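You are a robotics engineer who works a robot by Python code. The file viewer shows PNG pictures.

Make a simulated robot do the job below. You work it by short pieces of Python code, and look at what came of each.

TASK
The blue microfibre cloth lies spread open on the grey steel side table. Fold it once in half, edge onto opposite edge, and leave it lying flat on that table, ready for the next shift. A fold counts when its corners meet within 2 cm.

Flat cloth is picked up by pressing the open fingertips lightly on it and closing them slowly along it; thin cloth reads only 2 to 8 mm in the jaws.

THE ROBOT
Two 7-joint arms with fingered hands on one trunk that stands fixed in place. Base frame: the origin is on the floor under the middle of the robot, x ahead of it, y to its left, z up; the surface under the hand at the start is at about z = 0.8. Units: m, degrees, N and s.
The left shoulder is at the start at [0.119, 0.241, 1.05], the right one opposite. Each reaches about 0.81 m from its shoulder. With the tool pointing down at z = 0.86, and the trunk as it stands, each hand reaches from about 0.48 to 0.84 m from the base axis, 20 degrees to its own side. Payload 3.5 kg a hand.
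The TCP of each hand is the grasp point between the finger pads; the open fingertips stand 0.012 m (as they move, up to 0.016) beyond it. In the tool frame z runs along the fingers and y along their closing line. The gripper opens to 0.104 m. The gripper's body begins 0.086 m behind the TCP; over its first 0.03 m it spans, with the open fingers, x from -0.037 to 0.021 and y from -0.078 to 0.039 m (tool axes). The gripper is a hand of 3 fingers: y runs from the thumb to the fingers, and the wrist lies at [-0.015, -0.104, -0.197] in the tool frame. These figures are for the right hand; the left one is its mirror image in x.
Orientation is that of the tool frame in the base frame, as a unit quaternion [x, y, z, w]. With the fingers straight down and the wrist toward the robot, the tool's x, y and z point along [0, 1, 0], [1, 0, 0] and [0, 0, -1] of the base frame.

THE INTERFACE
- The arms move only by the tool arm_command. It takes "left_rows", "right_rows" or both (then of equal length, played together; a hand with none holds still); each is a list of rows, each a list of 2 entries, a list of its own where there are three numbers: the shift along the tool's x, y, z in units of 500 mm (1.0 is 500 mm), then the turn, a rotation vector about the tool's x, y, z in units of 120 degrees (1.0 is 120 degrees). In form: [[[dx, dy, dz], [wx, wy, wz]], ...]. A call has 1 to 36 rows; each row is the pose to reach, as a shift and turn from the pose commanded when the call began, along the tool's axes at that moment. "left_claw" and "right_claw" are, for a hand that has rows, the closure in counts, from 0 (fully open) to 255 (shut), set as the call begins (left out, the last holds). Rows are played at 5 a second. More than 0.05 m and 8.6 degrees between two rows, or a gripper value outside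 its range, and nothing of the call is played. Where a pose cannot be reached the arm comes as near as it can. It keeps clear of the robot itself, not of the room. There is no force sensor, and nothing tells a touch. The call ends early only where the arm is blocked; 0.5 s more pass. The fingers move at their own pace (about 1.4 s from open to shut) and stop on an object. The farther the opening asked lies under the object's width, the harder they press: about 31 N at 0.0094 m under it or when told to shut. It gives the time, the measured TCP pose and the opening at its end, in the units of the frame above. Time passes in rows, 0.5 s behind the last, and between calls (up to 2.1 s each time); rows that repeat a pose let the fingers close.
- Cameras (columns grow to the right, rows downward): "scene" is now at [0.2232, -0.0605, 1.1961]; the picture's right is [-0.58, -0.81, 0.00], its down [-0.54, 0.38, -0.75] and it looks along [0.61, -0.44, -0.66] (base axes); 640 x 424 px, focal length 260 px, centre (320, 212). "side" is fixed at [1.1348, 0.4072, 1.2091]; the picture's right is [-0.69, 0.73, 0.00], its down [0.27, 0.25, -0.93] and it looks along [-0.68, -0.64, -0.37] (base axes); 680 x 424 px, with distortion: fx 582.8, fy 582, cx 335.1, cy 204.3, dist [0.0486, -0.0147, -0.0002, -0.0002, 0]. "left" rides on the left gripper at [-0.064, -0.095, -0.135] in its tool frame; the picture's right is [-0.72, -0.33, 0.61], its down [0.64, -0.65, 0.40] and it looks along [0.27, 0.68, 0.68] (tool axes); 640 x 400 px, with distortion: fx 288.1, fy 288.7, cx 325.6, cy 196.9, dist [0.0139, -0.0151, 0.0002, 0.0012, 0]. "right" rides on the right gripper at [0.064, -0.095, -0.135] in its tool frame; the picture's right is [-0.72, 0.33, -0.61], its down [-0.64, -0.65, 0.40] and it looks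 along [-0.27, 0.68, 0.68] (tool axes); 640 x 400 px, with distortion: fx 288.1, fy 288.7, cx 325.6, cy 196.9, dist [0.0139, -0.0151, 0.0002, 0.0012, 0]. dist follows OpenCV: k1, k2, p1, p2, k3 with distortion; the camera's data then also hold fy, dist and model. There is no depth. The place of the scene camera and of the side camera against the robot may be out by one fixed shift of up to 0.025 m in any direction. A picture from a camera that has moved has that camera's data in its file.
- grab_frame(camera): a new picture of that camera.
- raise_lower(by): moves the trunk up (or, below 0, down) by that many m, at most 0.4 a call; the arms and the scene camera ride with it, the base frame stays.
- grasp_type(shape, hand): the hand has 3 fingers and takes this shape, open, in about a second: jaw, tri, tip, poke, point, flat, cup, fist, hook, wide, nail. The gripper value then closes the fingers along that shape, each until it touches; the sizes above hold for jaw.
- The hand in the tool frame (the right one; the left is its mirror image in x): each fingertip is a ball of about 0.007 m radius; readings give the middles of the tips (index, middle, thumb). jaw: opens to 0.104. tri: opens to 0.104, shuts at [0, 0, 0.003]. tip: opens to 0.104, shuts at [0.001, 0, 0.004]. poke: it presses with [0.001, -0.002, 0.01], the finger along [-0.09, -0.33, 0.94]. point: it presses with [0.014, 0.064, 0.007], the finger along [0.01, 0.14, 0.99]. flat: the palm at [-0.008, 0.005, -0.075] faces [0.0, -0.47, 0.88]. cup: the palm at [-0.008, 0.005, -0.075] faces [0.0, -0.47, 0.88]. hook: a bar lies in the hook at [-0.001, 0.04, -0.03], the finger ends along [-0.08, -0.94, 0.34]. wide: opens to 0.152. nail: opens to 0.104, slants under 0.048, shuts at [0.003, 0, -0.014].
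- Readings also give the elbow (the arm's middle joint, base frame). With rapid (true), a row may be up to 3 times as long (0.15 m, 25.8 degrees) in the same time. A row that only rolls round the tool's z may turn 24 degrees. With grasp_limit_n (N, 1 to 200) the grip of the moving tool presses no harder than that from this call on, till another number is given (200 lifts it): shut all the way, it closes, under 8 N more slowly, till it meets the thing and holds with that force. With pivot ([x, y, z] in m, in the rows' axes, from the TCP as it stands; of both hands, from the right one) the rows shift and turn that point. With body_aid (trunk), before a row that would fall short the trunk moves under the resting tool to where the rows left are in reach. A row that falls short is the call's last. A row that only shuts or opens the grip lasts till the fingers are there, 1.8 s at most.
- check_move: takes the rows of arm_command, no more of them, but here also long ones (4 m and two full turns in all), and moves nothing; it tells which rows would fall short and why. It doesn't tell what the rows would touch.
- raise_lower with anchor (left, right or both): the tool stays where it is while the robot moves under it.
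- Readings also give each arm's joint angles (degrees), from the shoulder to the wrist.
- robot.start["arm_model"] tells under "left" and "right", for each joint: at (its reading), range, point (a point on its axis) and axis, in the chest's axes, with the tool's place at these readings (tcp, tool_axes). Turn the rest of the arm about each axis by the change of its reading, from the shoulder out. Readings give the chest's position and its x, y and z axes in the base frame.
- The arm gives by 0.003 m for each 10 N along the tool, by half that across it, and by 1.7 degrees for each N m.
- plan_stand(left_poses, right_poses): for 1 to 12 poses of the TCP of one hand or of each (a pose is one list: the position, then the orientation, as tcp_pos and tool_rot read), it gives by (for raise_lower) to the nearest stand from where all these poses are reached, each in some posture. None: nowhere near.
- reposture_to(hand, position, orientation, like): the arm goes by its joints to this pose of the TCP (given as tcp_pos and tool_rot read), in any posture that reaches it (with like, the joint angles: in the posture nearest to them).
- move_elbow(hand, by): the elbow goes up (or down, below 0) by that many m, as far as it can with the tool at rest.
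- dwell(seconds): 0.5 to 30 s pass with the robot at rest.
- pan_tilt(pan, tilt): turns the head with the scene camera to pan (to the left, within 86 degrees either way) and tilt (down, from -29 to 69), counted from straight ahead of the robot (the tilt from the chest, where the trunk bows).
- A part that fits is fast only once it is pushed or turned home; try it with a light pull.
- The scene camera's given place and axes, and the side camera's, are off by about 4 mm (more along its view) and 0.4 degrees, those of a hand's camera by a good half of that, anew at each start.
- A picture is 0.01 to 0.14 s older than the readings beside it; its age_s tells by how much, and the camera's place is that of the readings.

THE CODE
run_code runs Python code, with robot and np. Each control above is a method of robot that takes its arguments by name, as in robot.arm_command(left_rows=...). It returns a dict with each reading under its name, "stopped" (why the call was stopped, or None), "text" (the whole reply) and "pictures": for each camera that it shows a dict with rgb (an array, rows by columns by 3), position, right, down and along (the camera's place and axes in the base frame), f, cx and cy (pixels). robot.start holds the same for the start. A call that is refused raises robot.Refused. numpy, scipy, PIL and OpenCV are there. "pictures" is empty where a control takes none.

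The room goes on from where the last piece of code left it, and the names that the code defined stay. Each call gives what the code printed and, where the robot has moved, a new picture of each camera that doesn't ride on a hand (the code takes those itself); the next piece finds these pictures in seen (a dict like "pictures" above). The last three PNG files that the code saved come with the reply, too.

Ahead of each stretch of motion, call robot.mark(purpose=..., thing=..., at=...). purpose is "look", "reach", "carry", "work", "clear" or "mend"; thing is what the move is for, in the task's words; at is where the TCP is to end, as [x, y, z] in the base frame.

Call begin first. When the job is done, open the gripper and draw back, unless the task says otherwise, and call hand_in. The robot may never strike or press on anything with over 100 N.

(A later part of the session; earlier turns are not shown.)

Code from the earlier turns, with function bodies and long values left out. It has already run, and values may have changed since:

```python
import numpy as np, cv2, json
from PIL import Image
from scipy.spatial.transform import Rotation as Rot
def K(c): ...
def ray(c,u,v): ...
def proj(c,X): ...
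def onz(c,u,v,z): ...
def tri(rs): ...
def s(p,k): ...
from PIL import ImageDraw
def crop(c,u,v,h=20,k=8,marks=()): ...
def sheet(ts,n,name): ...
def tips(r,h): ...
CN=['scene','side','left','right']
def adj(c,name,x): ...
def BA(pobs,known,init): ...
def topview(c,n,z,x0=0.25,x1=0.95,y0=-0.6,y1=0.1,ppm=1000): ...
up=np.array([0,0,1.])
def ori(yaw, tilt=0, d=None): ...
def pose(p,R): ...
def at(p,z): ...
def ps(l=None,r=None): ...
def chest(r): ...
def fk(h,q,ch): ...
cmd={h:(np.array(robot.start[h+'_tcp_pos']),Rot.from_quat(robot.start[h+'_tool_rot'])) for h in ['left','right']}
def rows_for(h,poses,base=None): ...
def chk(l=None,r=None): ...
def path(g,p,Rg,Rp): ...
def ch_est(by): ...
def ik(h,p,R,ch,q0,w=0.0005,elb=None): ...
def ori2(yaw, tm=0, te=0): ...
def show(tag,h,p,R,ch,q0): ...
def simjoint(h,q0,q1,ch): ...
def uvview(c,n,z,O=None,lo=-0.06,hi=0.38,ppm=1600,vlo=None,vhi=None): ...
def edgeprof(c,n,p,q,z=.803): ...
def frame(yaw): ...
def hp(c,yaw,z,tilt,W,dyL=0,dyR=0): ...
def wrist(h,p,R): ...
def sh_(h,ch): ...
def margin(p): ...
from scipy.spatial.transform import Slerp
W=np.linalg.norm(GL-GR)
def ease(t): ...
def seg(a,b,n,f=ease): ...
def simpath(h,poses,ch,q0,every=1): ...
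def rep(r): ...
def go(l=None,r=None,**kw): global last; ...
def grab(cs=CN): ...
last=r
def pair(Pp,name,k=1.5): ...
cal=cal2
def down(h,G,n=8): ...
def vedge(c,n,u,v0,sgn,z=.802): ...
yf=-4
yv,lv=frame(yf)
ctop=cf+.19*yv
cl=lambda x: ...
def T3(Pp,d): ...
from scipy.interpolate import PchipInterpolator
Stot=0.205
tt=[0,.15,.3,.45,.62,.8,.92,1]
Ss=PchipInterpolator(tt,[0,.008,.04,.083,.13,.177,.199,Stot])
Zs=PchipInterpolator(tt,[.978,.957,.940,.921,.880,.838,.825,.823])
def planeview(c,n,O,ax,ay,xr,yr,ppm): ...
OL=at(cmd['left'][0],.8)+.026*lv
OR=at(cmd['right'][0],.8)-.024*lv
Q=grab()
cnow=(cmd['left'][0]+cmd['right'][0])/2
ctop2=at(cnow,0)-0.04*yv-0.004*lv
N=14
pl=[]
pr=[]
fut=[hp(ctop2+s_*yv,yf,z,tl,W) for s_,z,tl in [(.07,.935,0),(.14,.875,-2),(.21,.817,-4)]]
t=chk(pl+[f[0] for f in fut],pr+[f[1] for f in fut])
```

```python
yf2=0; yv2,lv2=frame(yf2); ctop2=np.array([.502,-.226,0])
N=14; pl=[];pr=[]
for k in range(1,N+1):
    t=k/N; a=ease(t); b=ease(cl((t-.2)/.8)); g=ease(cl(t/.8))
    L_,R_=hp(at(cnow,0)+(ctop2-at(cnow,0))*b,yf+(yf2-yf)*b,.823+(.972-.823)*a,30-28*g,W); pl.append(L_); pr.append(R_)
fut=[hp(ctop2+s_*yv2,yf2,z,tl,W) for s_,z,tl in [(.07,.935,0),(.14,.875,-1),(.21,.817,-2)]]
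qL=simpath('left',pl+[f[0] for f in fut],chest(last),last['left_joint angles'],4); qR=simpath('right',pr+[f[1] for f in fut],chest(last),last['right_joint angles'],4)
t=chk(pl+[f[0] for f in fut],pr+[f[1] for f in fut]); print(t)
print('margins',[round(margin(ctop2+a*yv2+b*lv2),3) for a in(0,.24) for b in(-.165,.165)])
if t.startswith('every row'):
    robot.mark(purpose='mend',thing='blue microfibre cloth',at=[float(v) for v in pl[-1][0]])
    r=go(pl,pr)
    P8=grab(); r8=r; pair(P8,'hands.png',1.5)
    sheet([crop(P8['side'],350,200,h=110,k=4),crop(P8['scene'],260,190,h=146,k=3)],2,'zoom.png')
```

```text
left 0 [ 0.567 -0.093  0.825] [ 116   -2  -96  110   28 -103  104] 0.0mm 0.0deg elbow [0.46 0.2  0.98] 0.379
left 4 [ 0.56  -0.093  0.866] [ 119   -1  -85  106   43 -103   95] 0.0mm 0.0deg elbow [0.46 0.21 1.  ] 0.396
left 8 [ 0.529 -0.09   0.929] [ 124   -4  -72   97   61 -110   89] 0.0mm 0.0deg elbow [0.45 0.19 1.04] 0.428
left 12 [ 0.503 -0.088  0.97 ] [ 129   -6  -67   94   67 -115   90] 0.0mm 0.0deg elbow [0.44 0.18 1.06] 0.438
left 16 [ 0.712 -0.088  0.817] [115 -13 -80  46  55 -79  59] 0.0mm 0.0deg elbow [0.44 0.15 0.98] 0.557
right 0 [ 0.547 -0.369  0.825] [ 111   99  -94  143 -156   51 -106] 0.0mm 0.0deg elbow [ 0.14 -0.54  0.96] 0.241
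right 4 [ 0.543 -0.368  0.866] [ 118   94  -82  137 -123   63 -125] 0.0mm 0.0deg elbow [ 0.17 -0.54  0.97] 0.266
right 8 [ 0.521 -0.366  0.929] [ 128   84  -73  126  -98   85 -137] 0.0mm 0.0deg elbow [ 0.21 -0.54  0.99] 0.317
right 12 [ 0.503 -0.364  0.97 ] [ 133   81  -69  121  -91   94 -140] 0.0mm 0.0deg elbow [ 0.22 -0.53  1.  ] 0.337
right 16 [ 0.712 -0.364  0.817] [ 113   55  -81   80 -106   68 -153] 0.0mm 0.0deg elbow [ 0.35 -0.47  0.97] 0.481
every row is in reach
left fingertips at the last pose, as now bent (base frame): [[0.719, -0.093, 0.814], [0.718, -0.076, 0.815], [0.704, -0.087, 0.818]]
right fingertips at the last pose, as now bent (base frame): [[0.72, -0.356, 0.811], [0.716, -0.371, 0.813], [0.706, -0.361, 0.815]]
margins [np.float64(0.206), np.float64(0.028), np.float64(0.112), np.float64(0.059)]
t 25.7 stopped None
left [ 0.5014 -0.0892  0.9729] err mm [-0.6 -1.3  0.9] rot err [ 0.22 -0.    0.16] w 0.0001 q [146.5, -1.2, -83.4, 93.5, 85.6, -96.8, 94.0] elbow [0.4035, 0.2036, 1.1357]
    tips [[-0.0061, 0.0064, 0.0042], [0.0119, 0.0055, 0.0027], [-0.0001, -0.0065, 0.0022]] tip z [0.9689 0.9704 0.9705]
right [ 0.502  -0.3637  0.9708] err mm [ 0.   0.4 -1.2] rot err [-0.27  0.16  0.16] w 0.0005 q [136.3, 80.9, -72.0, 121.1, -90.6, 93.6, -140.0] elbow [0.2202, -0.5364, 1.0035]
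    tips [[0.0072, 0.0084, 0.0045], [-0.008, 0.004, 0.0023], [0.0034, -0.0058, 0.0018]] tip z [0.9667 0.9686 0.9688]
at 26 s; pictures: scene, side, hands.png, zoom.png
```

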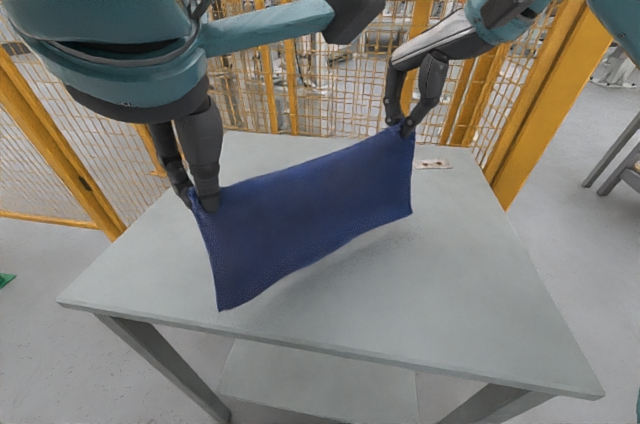

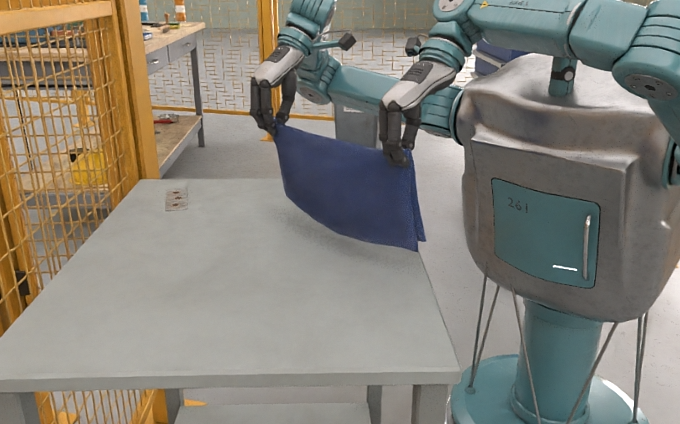

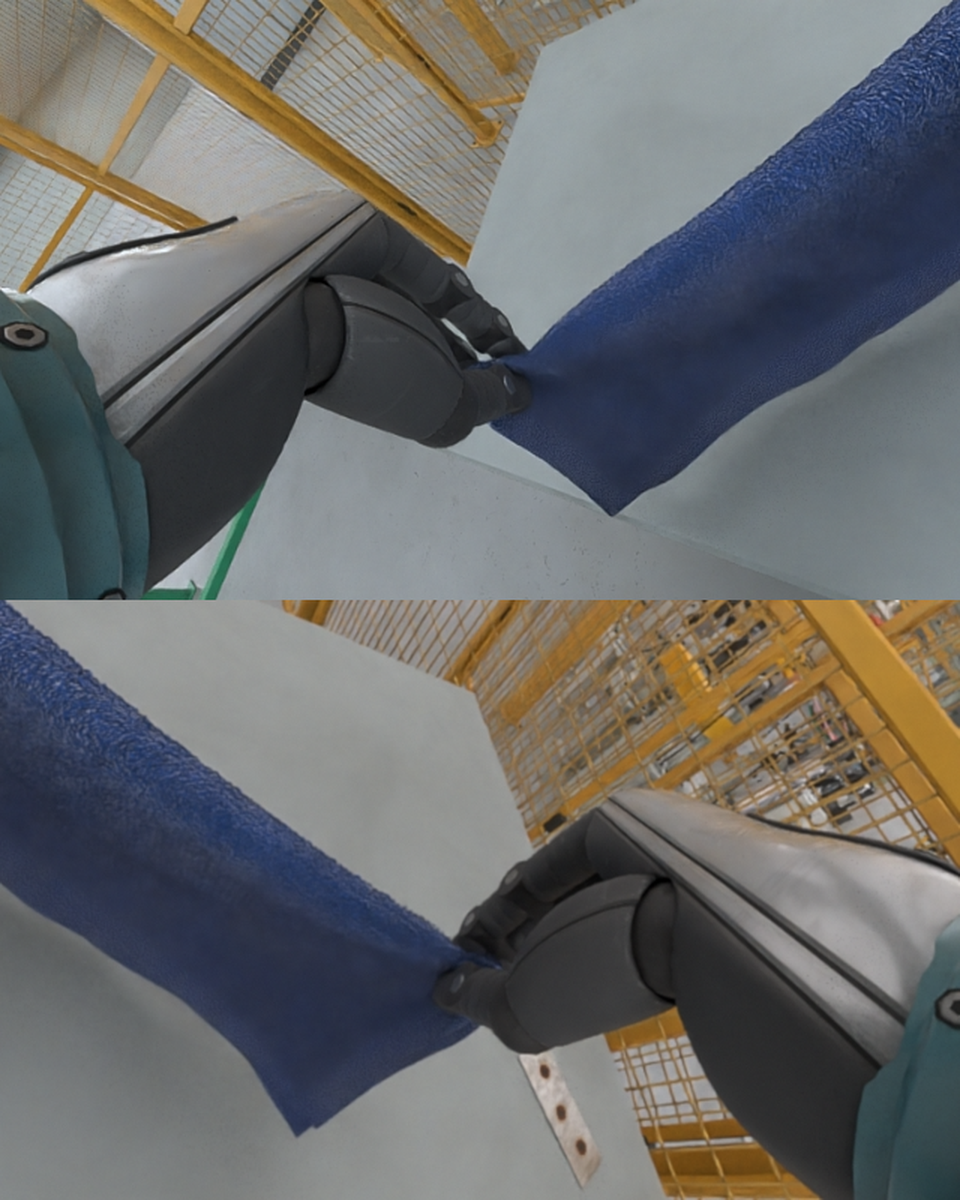

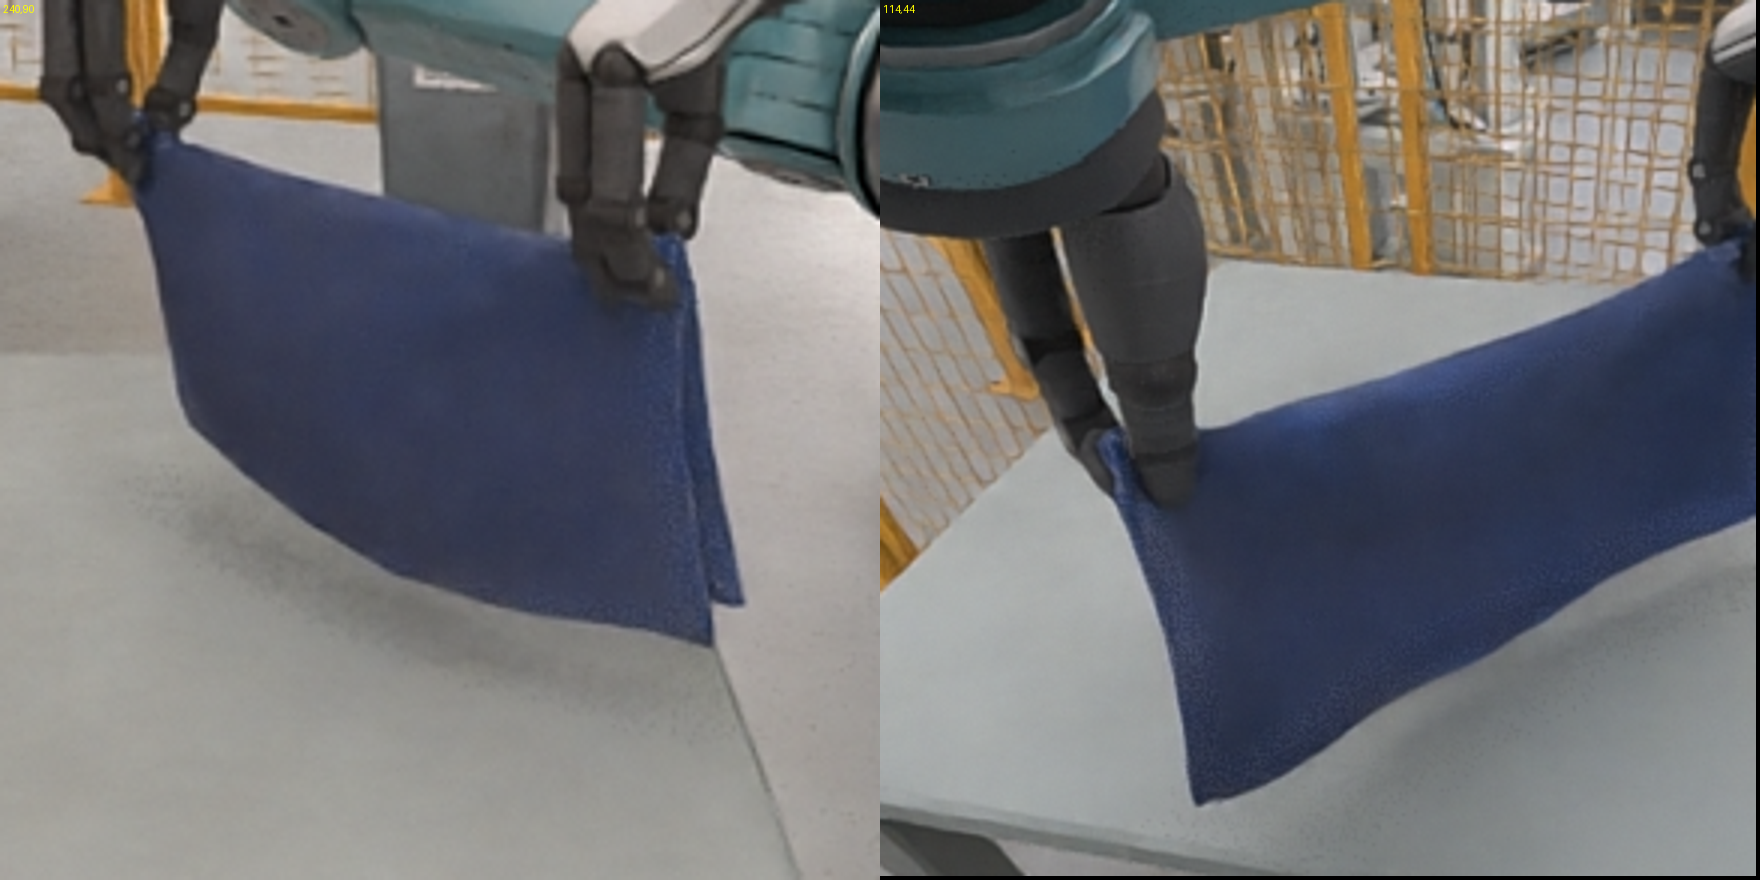

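```python
def ony(c,n,u,v,y):
    o,r_=ray(adj(c,n,cal),u,v); return o+r_*(y-o[1])/r_[1]
print('A',T3(P8,{'side':(425.7,240.5),'scene':(219.5,311.5),'left':s((613,517),1.5)}))
print('D',[ony(P8['side'],'side',417.7,251.3,y) for y in(-.06,-.066)])
print('B',T3(P8,{'scene':(412,212),'right':s((297,536),1.5)}))
print('C',T3(P8,{'scene':(412,212),'right':s((320,526),1.5)}))
print('far mid',[ony(P8['side'],'side',337.3,233,y) for y in(-.22,-.23)])
sheet([crop(P8['scene'],405,205,h=25,k=12),crop(P8['right'],205,345,h=30,k=10),crop(P8['scene'],225,300,h=25,k=12)],3,'zoom.png')
```

```text
A (array([ 0.4718, -0.0542,  0.8407]), [np.float64(0.0006628239340229572), np.float64(0.0009865846819673237), np.float64(0.0006184432466922341)])
D [array([ 0.482 , -0.06  ,  0.8238]), array([ 0.4734, -0.066 ,  0.8186])]
B (array([ 0.4523, -0.3683,  0.847 ]), [np.float64(0.0013305858172609265), np.float64(0.0013305858172609542)])
C (array([ 0.4618, -0.3809,  0.8347]), [np.float64(0.0009065165310801785), np.float64(0.0009065165310800776)])
far mid [array([ 0.4927, -0.22  ,  0.8082]), array([ 0.4821, -0.23  ,  0.8016])]
at 26 s; pictures: zoom.png
```

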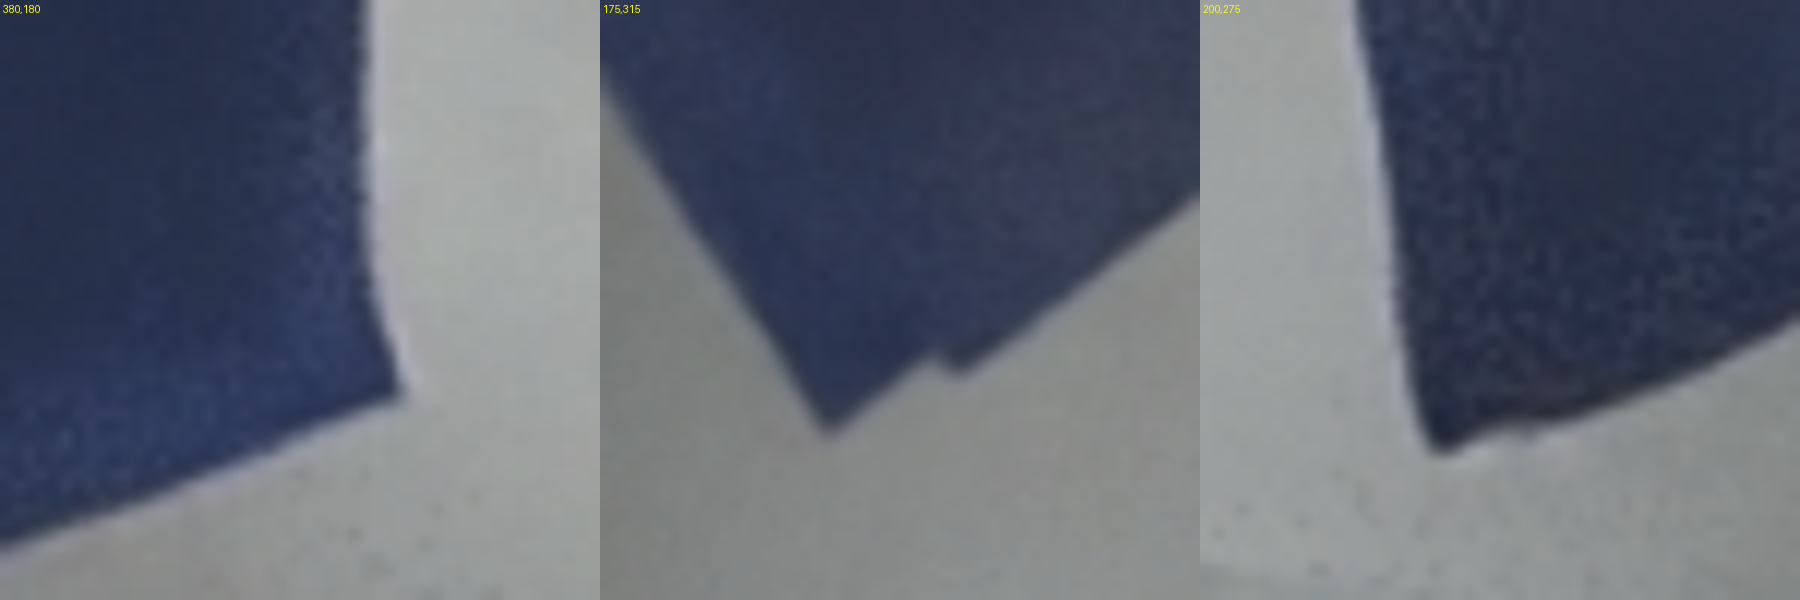

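```python
tt=[0,.15,.3,.45,.62,.8,.92,1]
Ss=PchipInterpolator(tt,[0,.015,.052,.096,.142,.188,.209,.215]); Zs=PchipInterpolator(tt,[.972,.965,.949,.925,.882,.837,.821,.818])
N=18; pl=[];pr=[]
for k in range(1,N+1):
    t=k/N; L_,R_=hp(ctop2+float(Ss(t))*yv2,yf2,float(Zs(t)),2-5*t,W); pl.append(L_); pr.append(R_)
t=chk(pl,pr); print(t)
if t.startswith('every row'):
    robot.mark(purpose='carry',thing='blue microfibre cloth',at=[float(v) for v in pl[-1][0]])
    r=go(pl,pr)
    P9=grab(); r9=r; pair(P9,'hands.png',1.5)
    sheet([topview(P9[c],c,.804,x0=.48,x1=.82,y0=-.46,y1=0.0,ppm=1800) for c in CN],2,'top.png')
    sheet([crop(P9['side'],275,265,h=110,k=4),crop(P9['scene'],280,215,h=110,k=4)],2,'zoom.png')
```

```text
every row is in reach
left fingertips at the last pose, as now bent (base frame): [[0.723, -0.093, 0.815], [0.721, -0.074, 0.816], [0.709, -0.087, 0.818]]
right fingertips at the last pose, as now bent (base frame): [[0.725, -0.357, 0.812], [0.72, -0.372, 0.815], [0.71, -0.361, 0.816]]
t 30.9 stopped None
left [ 0.7176 -0.0889  0.8186] err mm [ 0.6 -1.   0.6] rot err [-0.16 -0.08  0.  ] w 0.0001 q [120.3, -14.8, -92.8, 39.3, 70.2, -73.2, 57.8] elbow [0.4386, 0.1369, 1.003]
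    tips [[-0.0068, 0.0066, 0.0041], [0.0126, 0.0036, 0.0026], [-0.0001, -0.0065, 0.0022]] tip z [0.8142 0.8158 0.8167]
right [ 0.7174 -0.3642  0.8181] err mm [ 0.4 -0.1  0.1] rot err [-0.08  0.16 -0.  ] w 0.0005 q [115.8, 53.2, -84.7, 77.1, -104.0, 67.1, -154.0] elbow [0.3619, -0.462, 0.9806]
    tips [[0.0072, 0.0084, 0.0045], [-0.008, 0.004, 0.0023], [0.0034, -0.0058, 0.0018]] tip z [0.8132 0.8156 0.8166]
at 31 s; pictures: scene, side, hands.png, top.png, zoom.png
```

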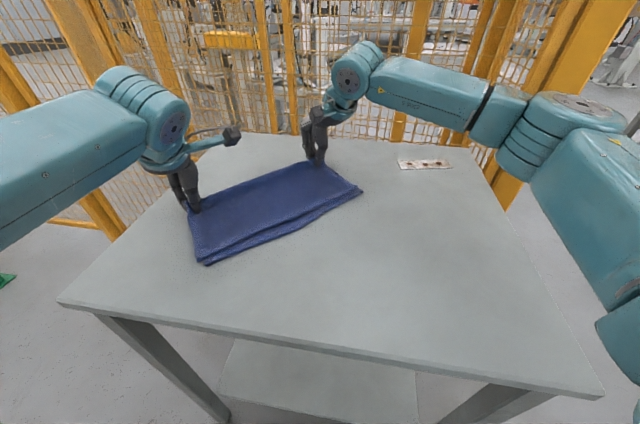

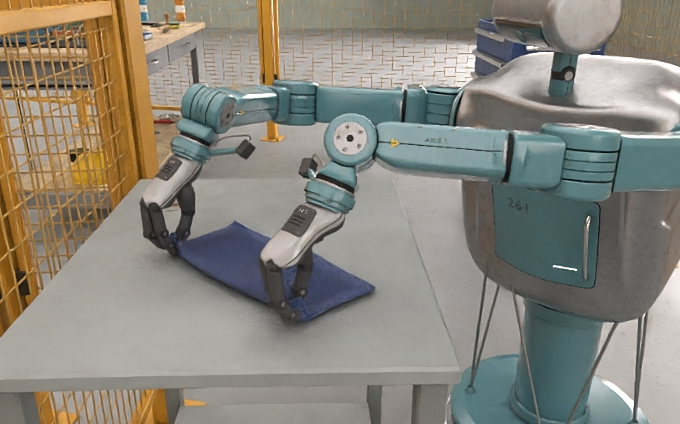

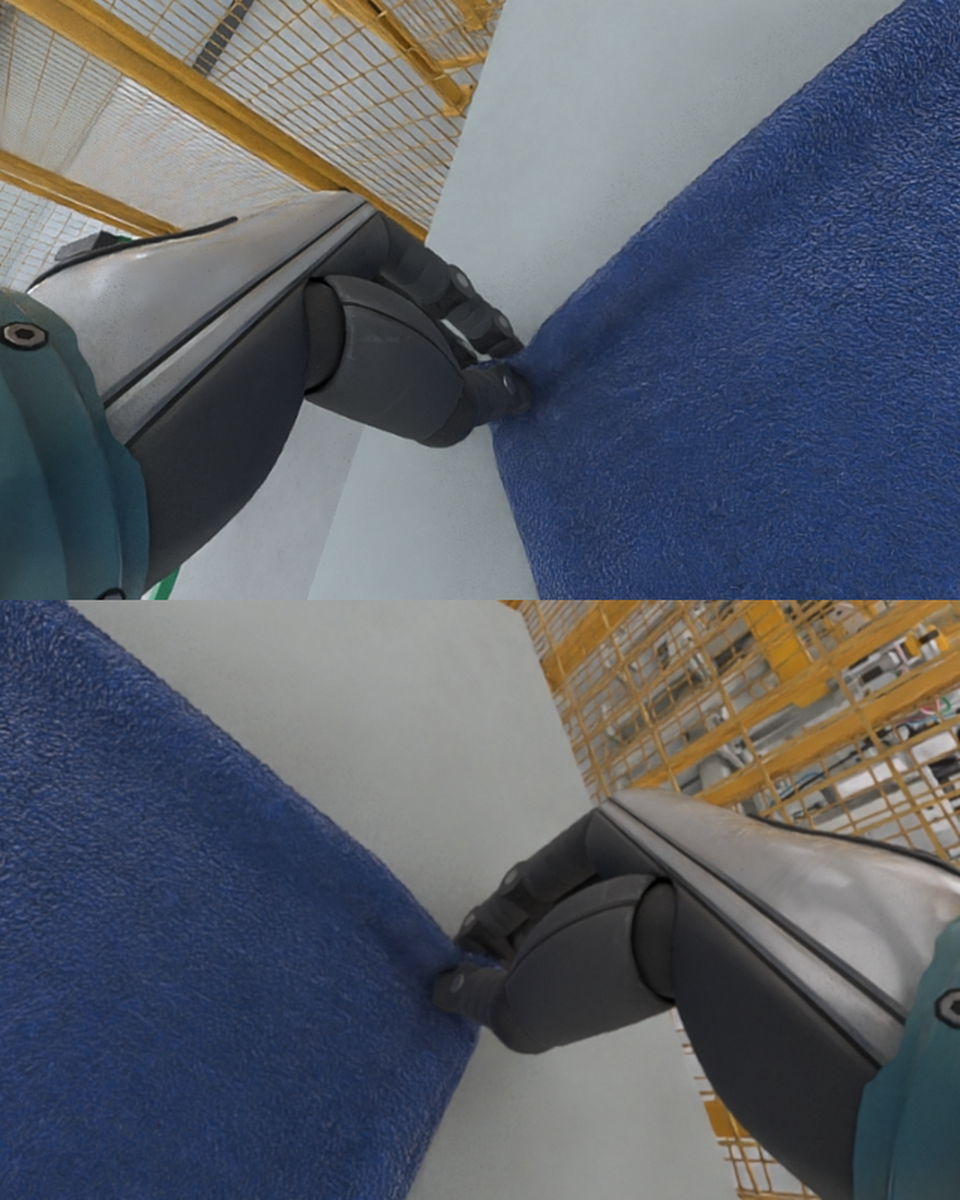

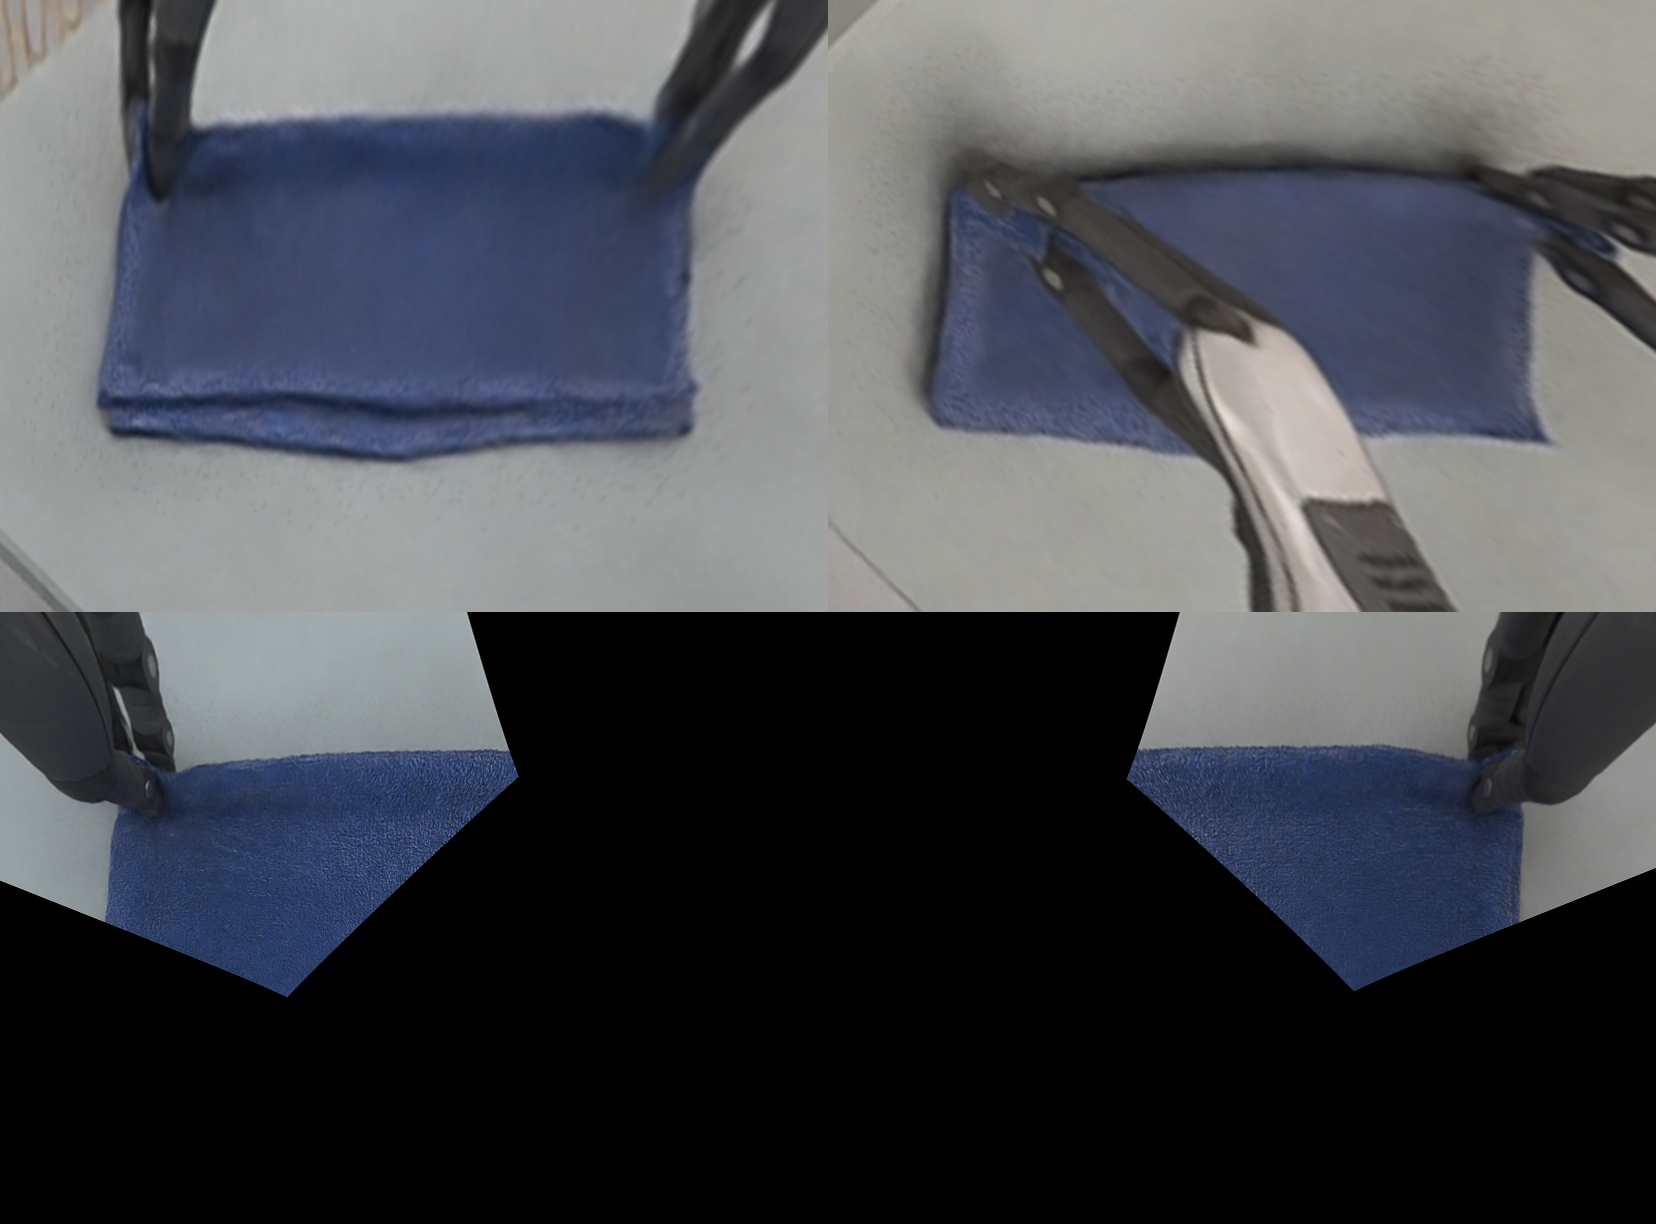

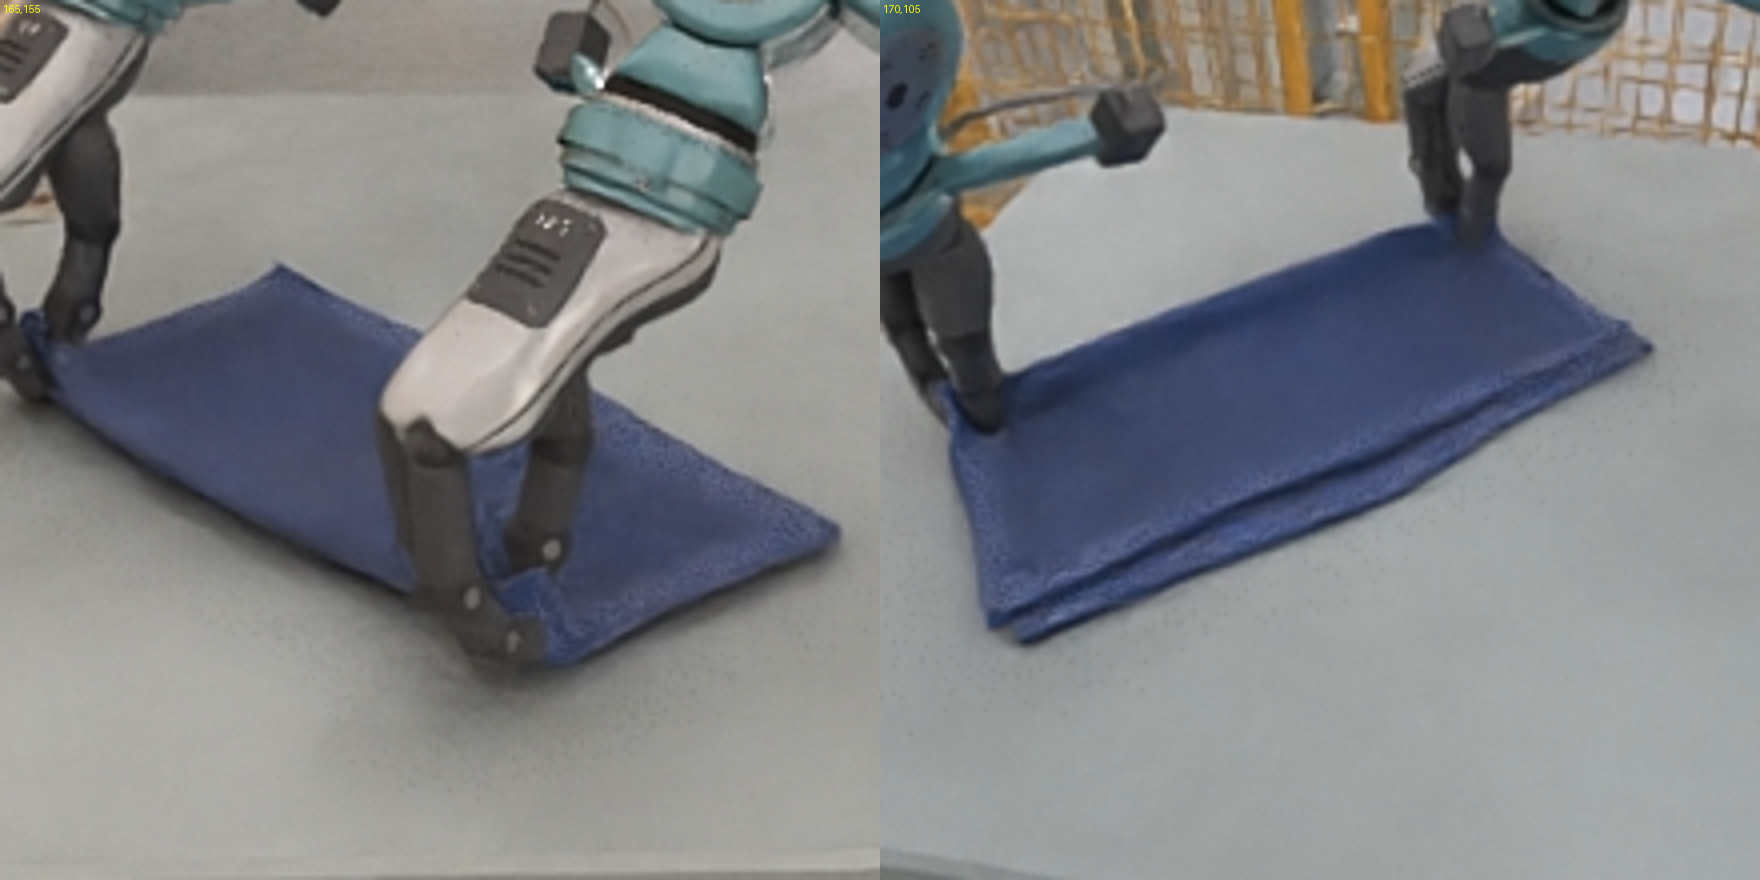

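```python
Q=grab()
mk={'As':(197.2,261.2),'Ds':(205.3,265.6),'Bs':(357.2,185.4),'Cs':(362.8,191.8),'Ad':(374.6,287.6),'Bd':(234.4,220.4)}
sheet([crop(Q['scene'],203,259,h=16,k=20,marks=[mk['As'],mk['Ds']]),crop(Q['scene'],354,188,h=16,k=20,marks=[mk['Bs'],mk['Cs']]),crop(Q['side'],366,288,h=16,k=20,marks=[mk['Ad']]),crop(Q['side'],234,226,h=16,k=20,marks=[mk['Bd']])],2,'zoom.png')
At=T3(Q,{'scene':mk['As'],'side':mk['Ad']}); Bt=T3(Q,{'scene':mk['Bs'],'side':mk['Bd']})
sc=adj(Q['scene'],'scene',cal)
Db=onz(sc,*mk['Ds'],.801); Cb=onz(sc,*mk['Cs'],.801)
print(At,Db,np.linalg.norm(At[0]-Db)); print(Bt,Cb,np.linalg.norm(Bt[0]-Cb))
print(proj(adj(Q['side'],'side',cal),[Db,Cb]))
```

```text
(array([ 0.5916, -0.0544,  0.8081]), [np.float64(0.00024511154732416457), np.float64(0.0002451115473241465)]) [ 0.583 -0.062  0.801] 0.013523891529422826
(array([ 0.5912, -0.3762,  0.8163]), [np.float64(0.0004217111540095993), np.float64(0.0004217111540094591)]) [ 0.5822 -0.3854  0.801 ] 0.01997506364732705
[[374.0997 287.8088]
 [235.9285 225.6112]]
at 31 s; pictures: zoom.png
```

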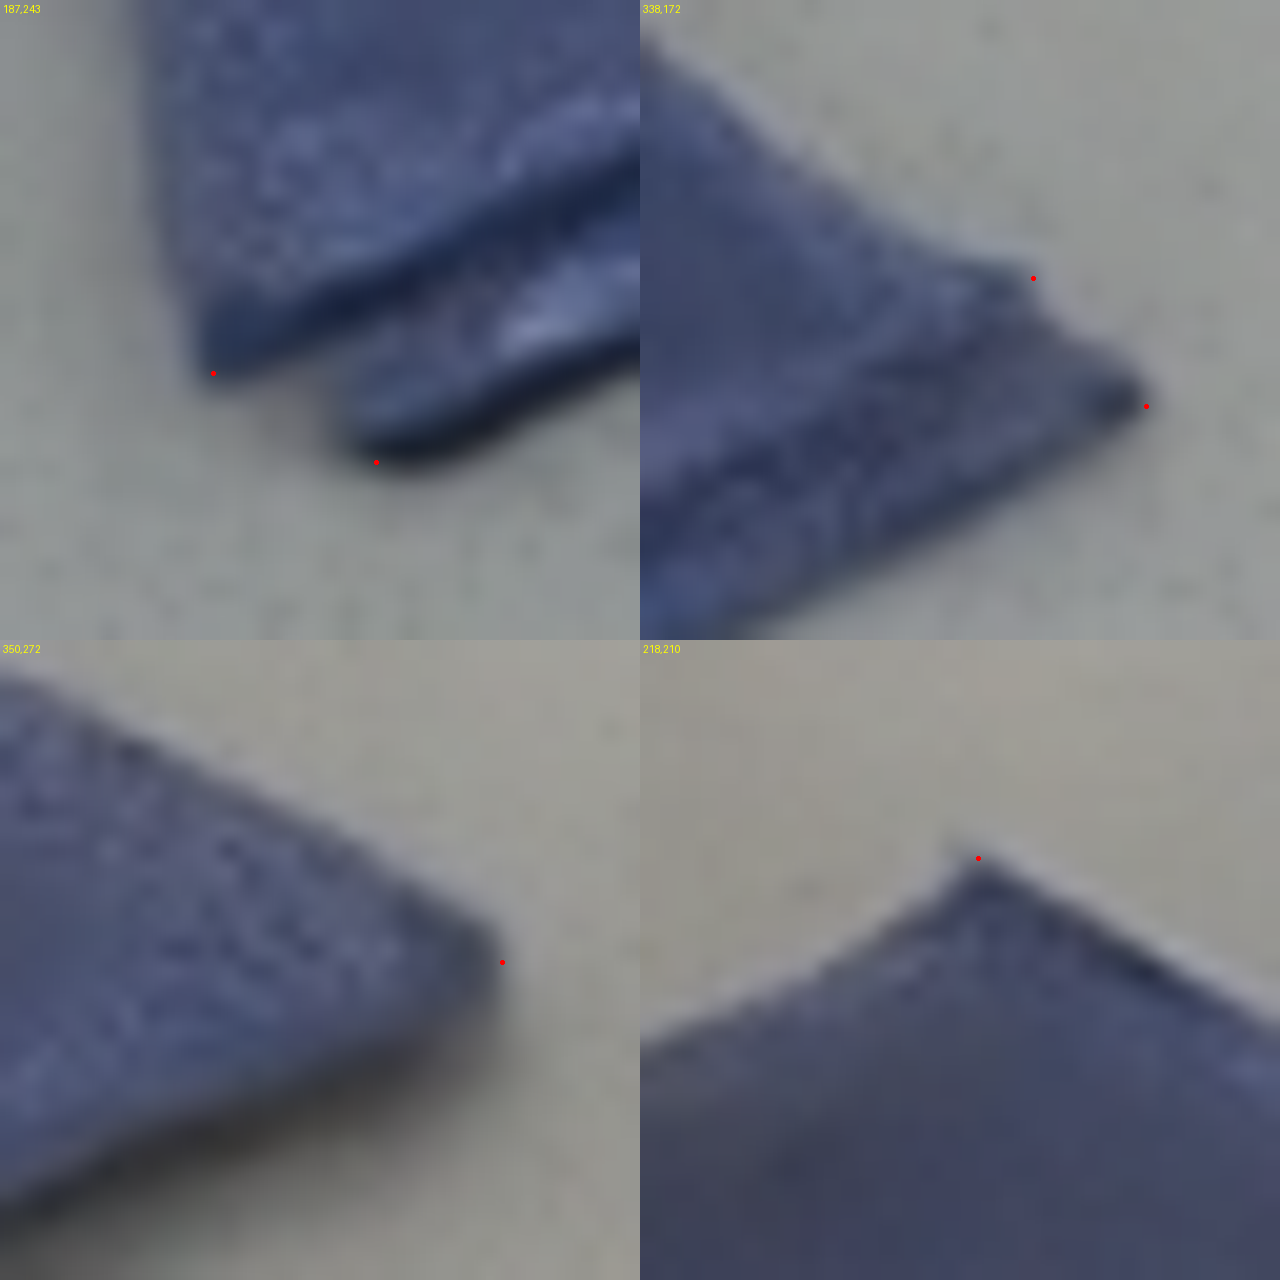

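```python
ends={'left':(np.array([.575,-.01,.955]),ori(0,8,-yv2)),'right':(np.array([.56,-.43,.955]),ori(0,8,-yv2))}
N=15; PL={}
for h in ends:
    p0,Ra=cmd[h]; p1,Rb=ends[h]; sl=Slerp([0,1],Rot.concatenate([Ra,Rb])); out=[]
    for k in range(1,N+1):
        t=k/N; a=ease(cl((t-.08)/.8)); b=ease(cl((t-.38)/.62))
        p=p0+(p1-p0)*b; p[2]=p0[2]+(p1[2]-p0[2])*a; out.append((p,sl(b)))
    PL[h]=out
print(np.round([p for p,_ in PL['left']],3))
t=chk(PL['left'],PL['right']); print(t)
if t.startswith('every row'):
    robot.mark(purpose='clear',thing='blue microfibre cloth',at=[float(v) for v in ends['left'][0]])
    r=go(PL['left'],PL['right'],left_claw=0,right_claw=0)
    P10=grab(); r10=r; pair(P10,'hands.png',2)
    sheet([topview(P10[c],c,.804,x0=.48,x1=.82,y0=-.46,y1=0.0,ppm=1800) for c in CN],2,'top.png')
    sheet([crop(P10['side'],275,265,h=110,k=4),crop(P10['scene'],280,215,h=110,k=4)],2,'zoom.png')
```

```text
[[ 0.717 -0.088  0.818]
 [ 0.717 -0.088  0.82 ]
 [ 0.717 -0.088  0.826]
 [ 0.717 -0.088  0.837]
 [ 0.717 -0.088  0.851]
 [ 0.717 -0.088  0.866]
 [ 0.709 -0.084  0.883]
 [ 0.695 -0.076  0.9  ]
 [ 0.676 -0.065  0.916]
 [ 0.654 -0.053  0.931]
 [ 0.631 -0.041  0.943]
 [ 0.61  -0.029  0.951]
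 [ 0.592 -0.019  0.955]
 [ 0.58  -0.013  0.955]
 [ 0.575 -0.01   0.955]]
every row is in reach
left fingertips at the last pose, as now bent (base frame): [[0.582, -0.017, 0.954], [0.578, 0.003, 0.954], [0.567, -0.01, 0.954]]
right fingertips at the last pose, as now bent (base frame): [[0.569, -0.423, 0.95], [0.563, -0.438, 0.953], [0.554, -0.427, 0.951]]
t 39.2 stopped None
left [ 0.575  -0.0092  0.9563] err mm [0.  0.8 1.3] rot err [-0.19  0.25 -0.06] w 0.099 q [138.5, 13.5, -85.7, 102.5, 72.1, -93.8, 87.6] elbow [0.4243, 0.2829, 1.1046]
    tips [[-0.0059, 0.0592, 0.0033], [0.0108, 0.0591, 0.0038], [0.0002, -0.0598, 0.0016]] tip z [0.9614 0.961  0.9462]
right [ 0.5605 -0.4296  0.9546] err mm [ 0.5  0.4 -0.4] rot err [-0.03  0.06  0.25] w 0.0994 q [127.6, 84.4, -73.1, 110.0, -97.1, 79.1, -154.0] elbow [0.2074, -0.5362, 0.989]
    tips [[0.0057, 0.0589, 0.0035], [-0.0114, 0.0585, 0.0042], [0.0002, -0.0587, 0.002]] tip z [0.9594 0.9586 0.9444]
at 39 s; pictures: scene, side, hands.png, top.png, zoom.png
```

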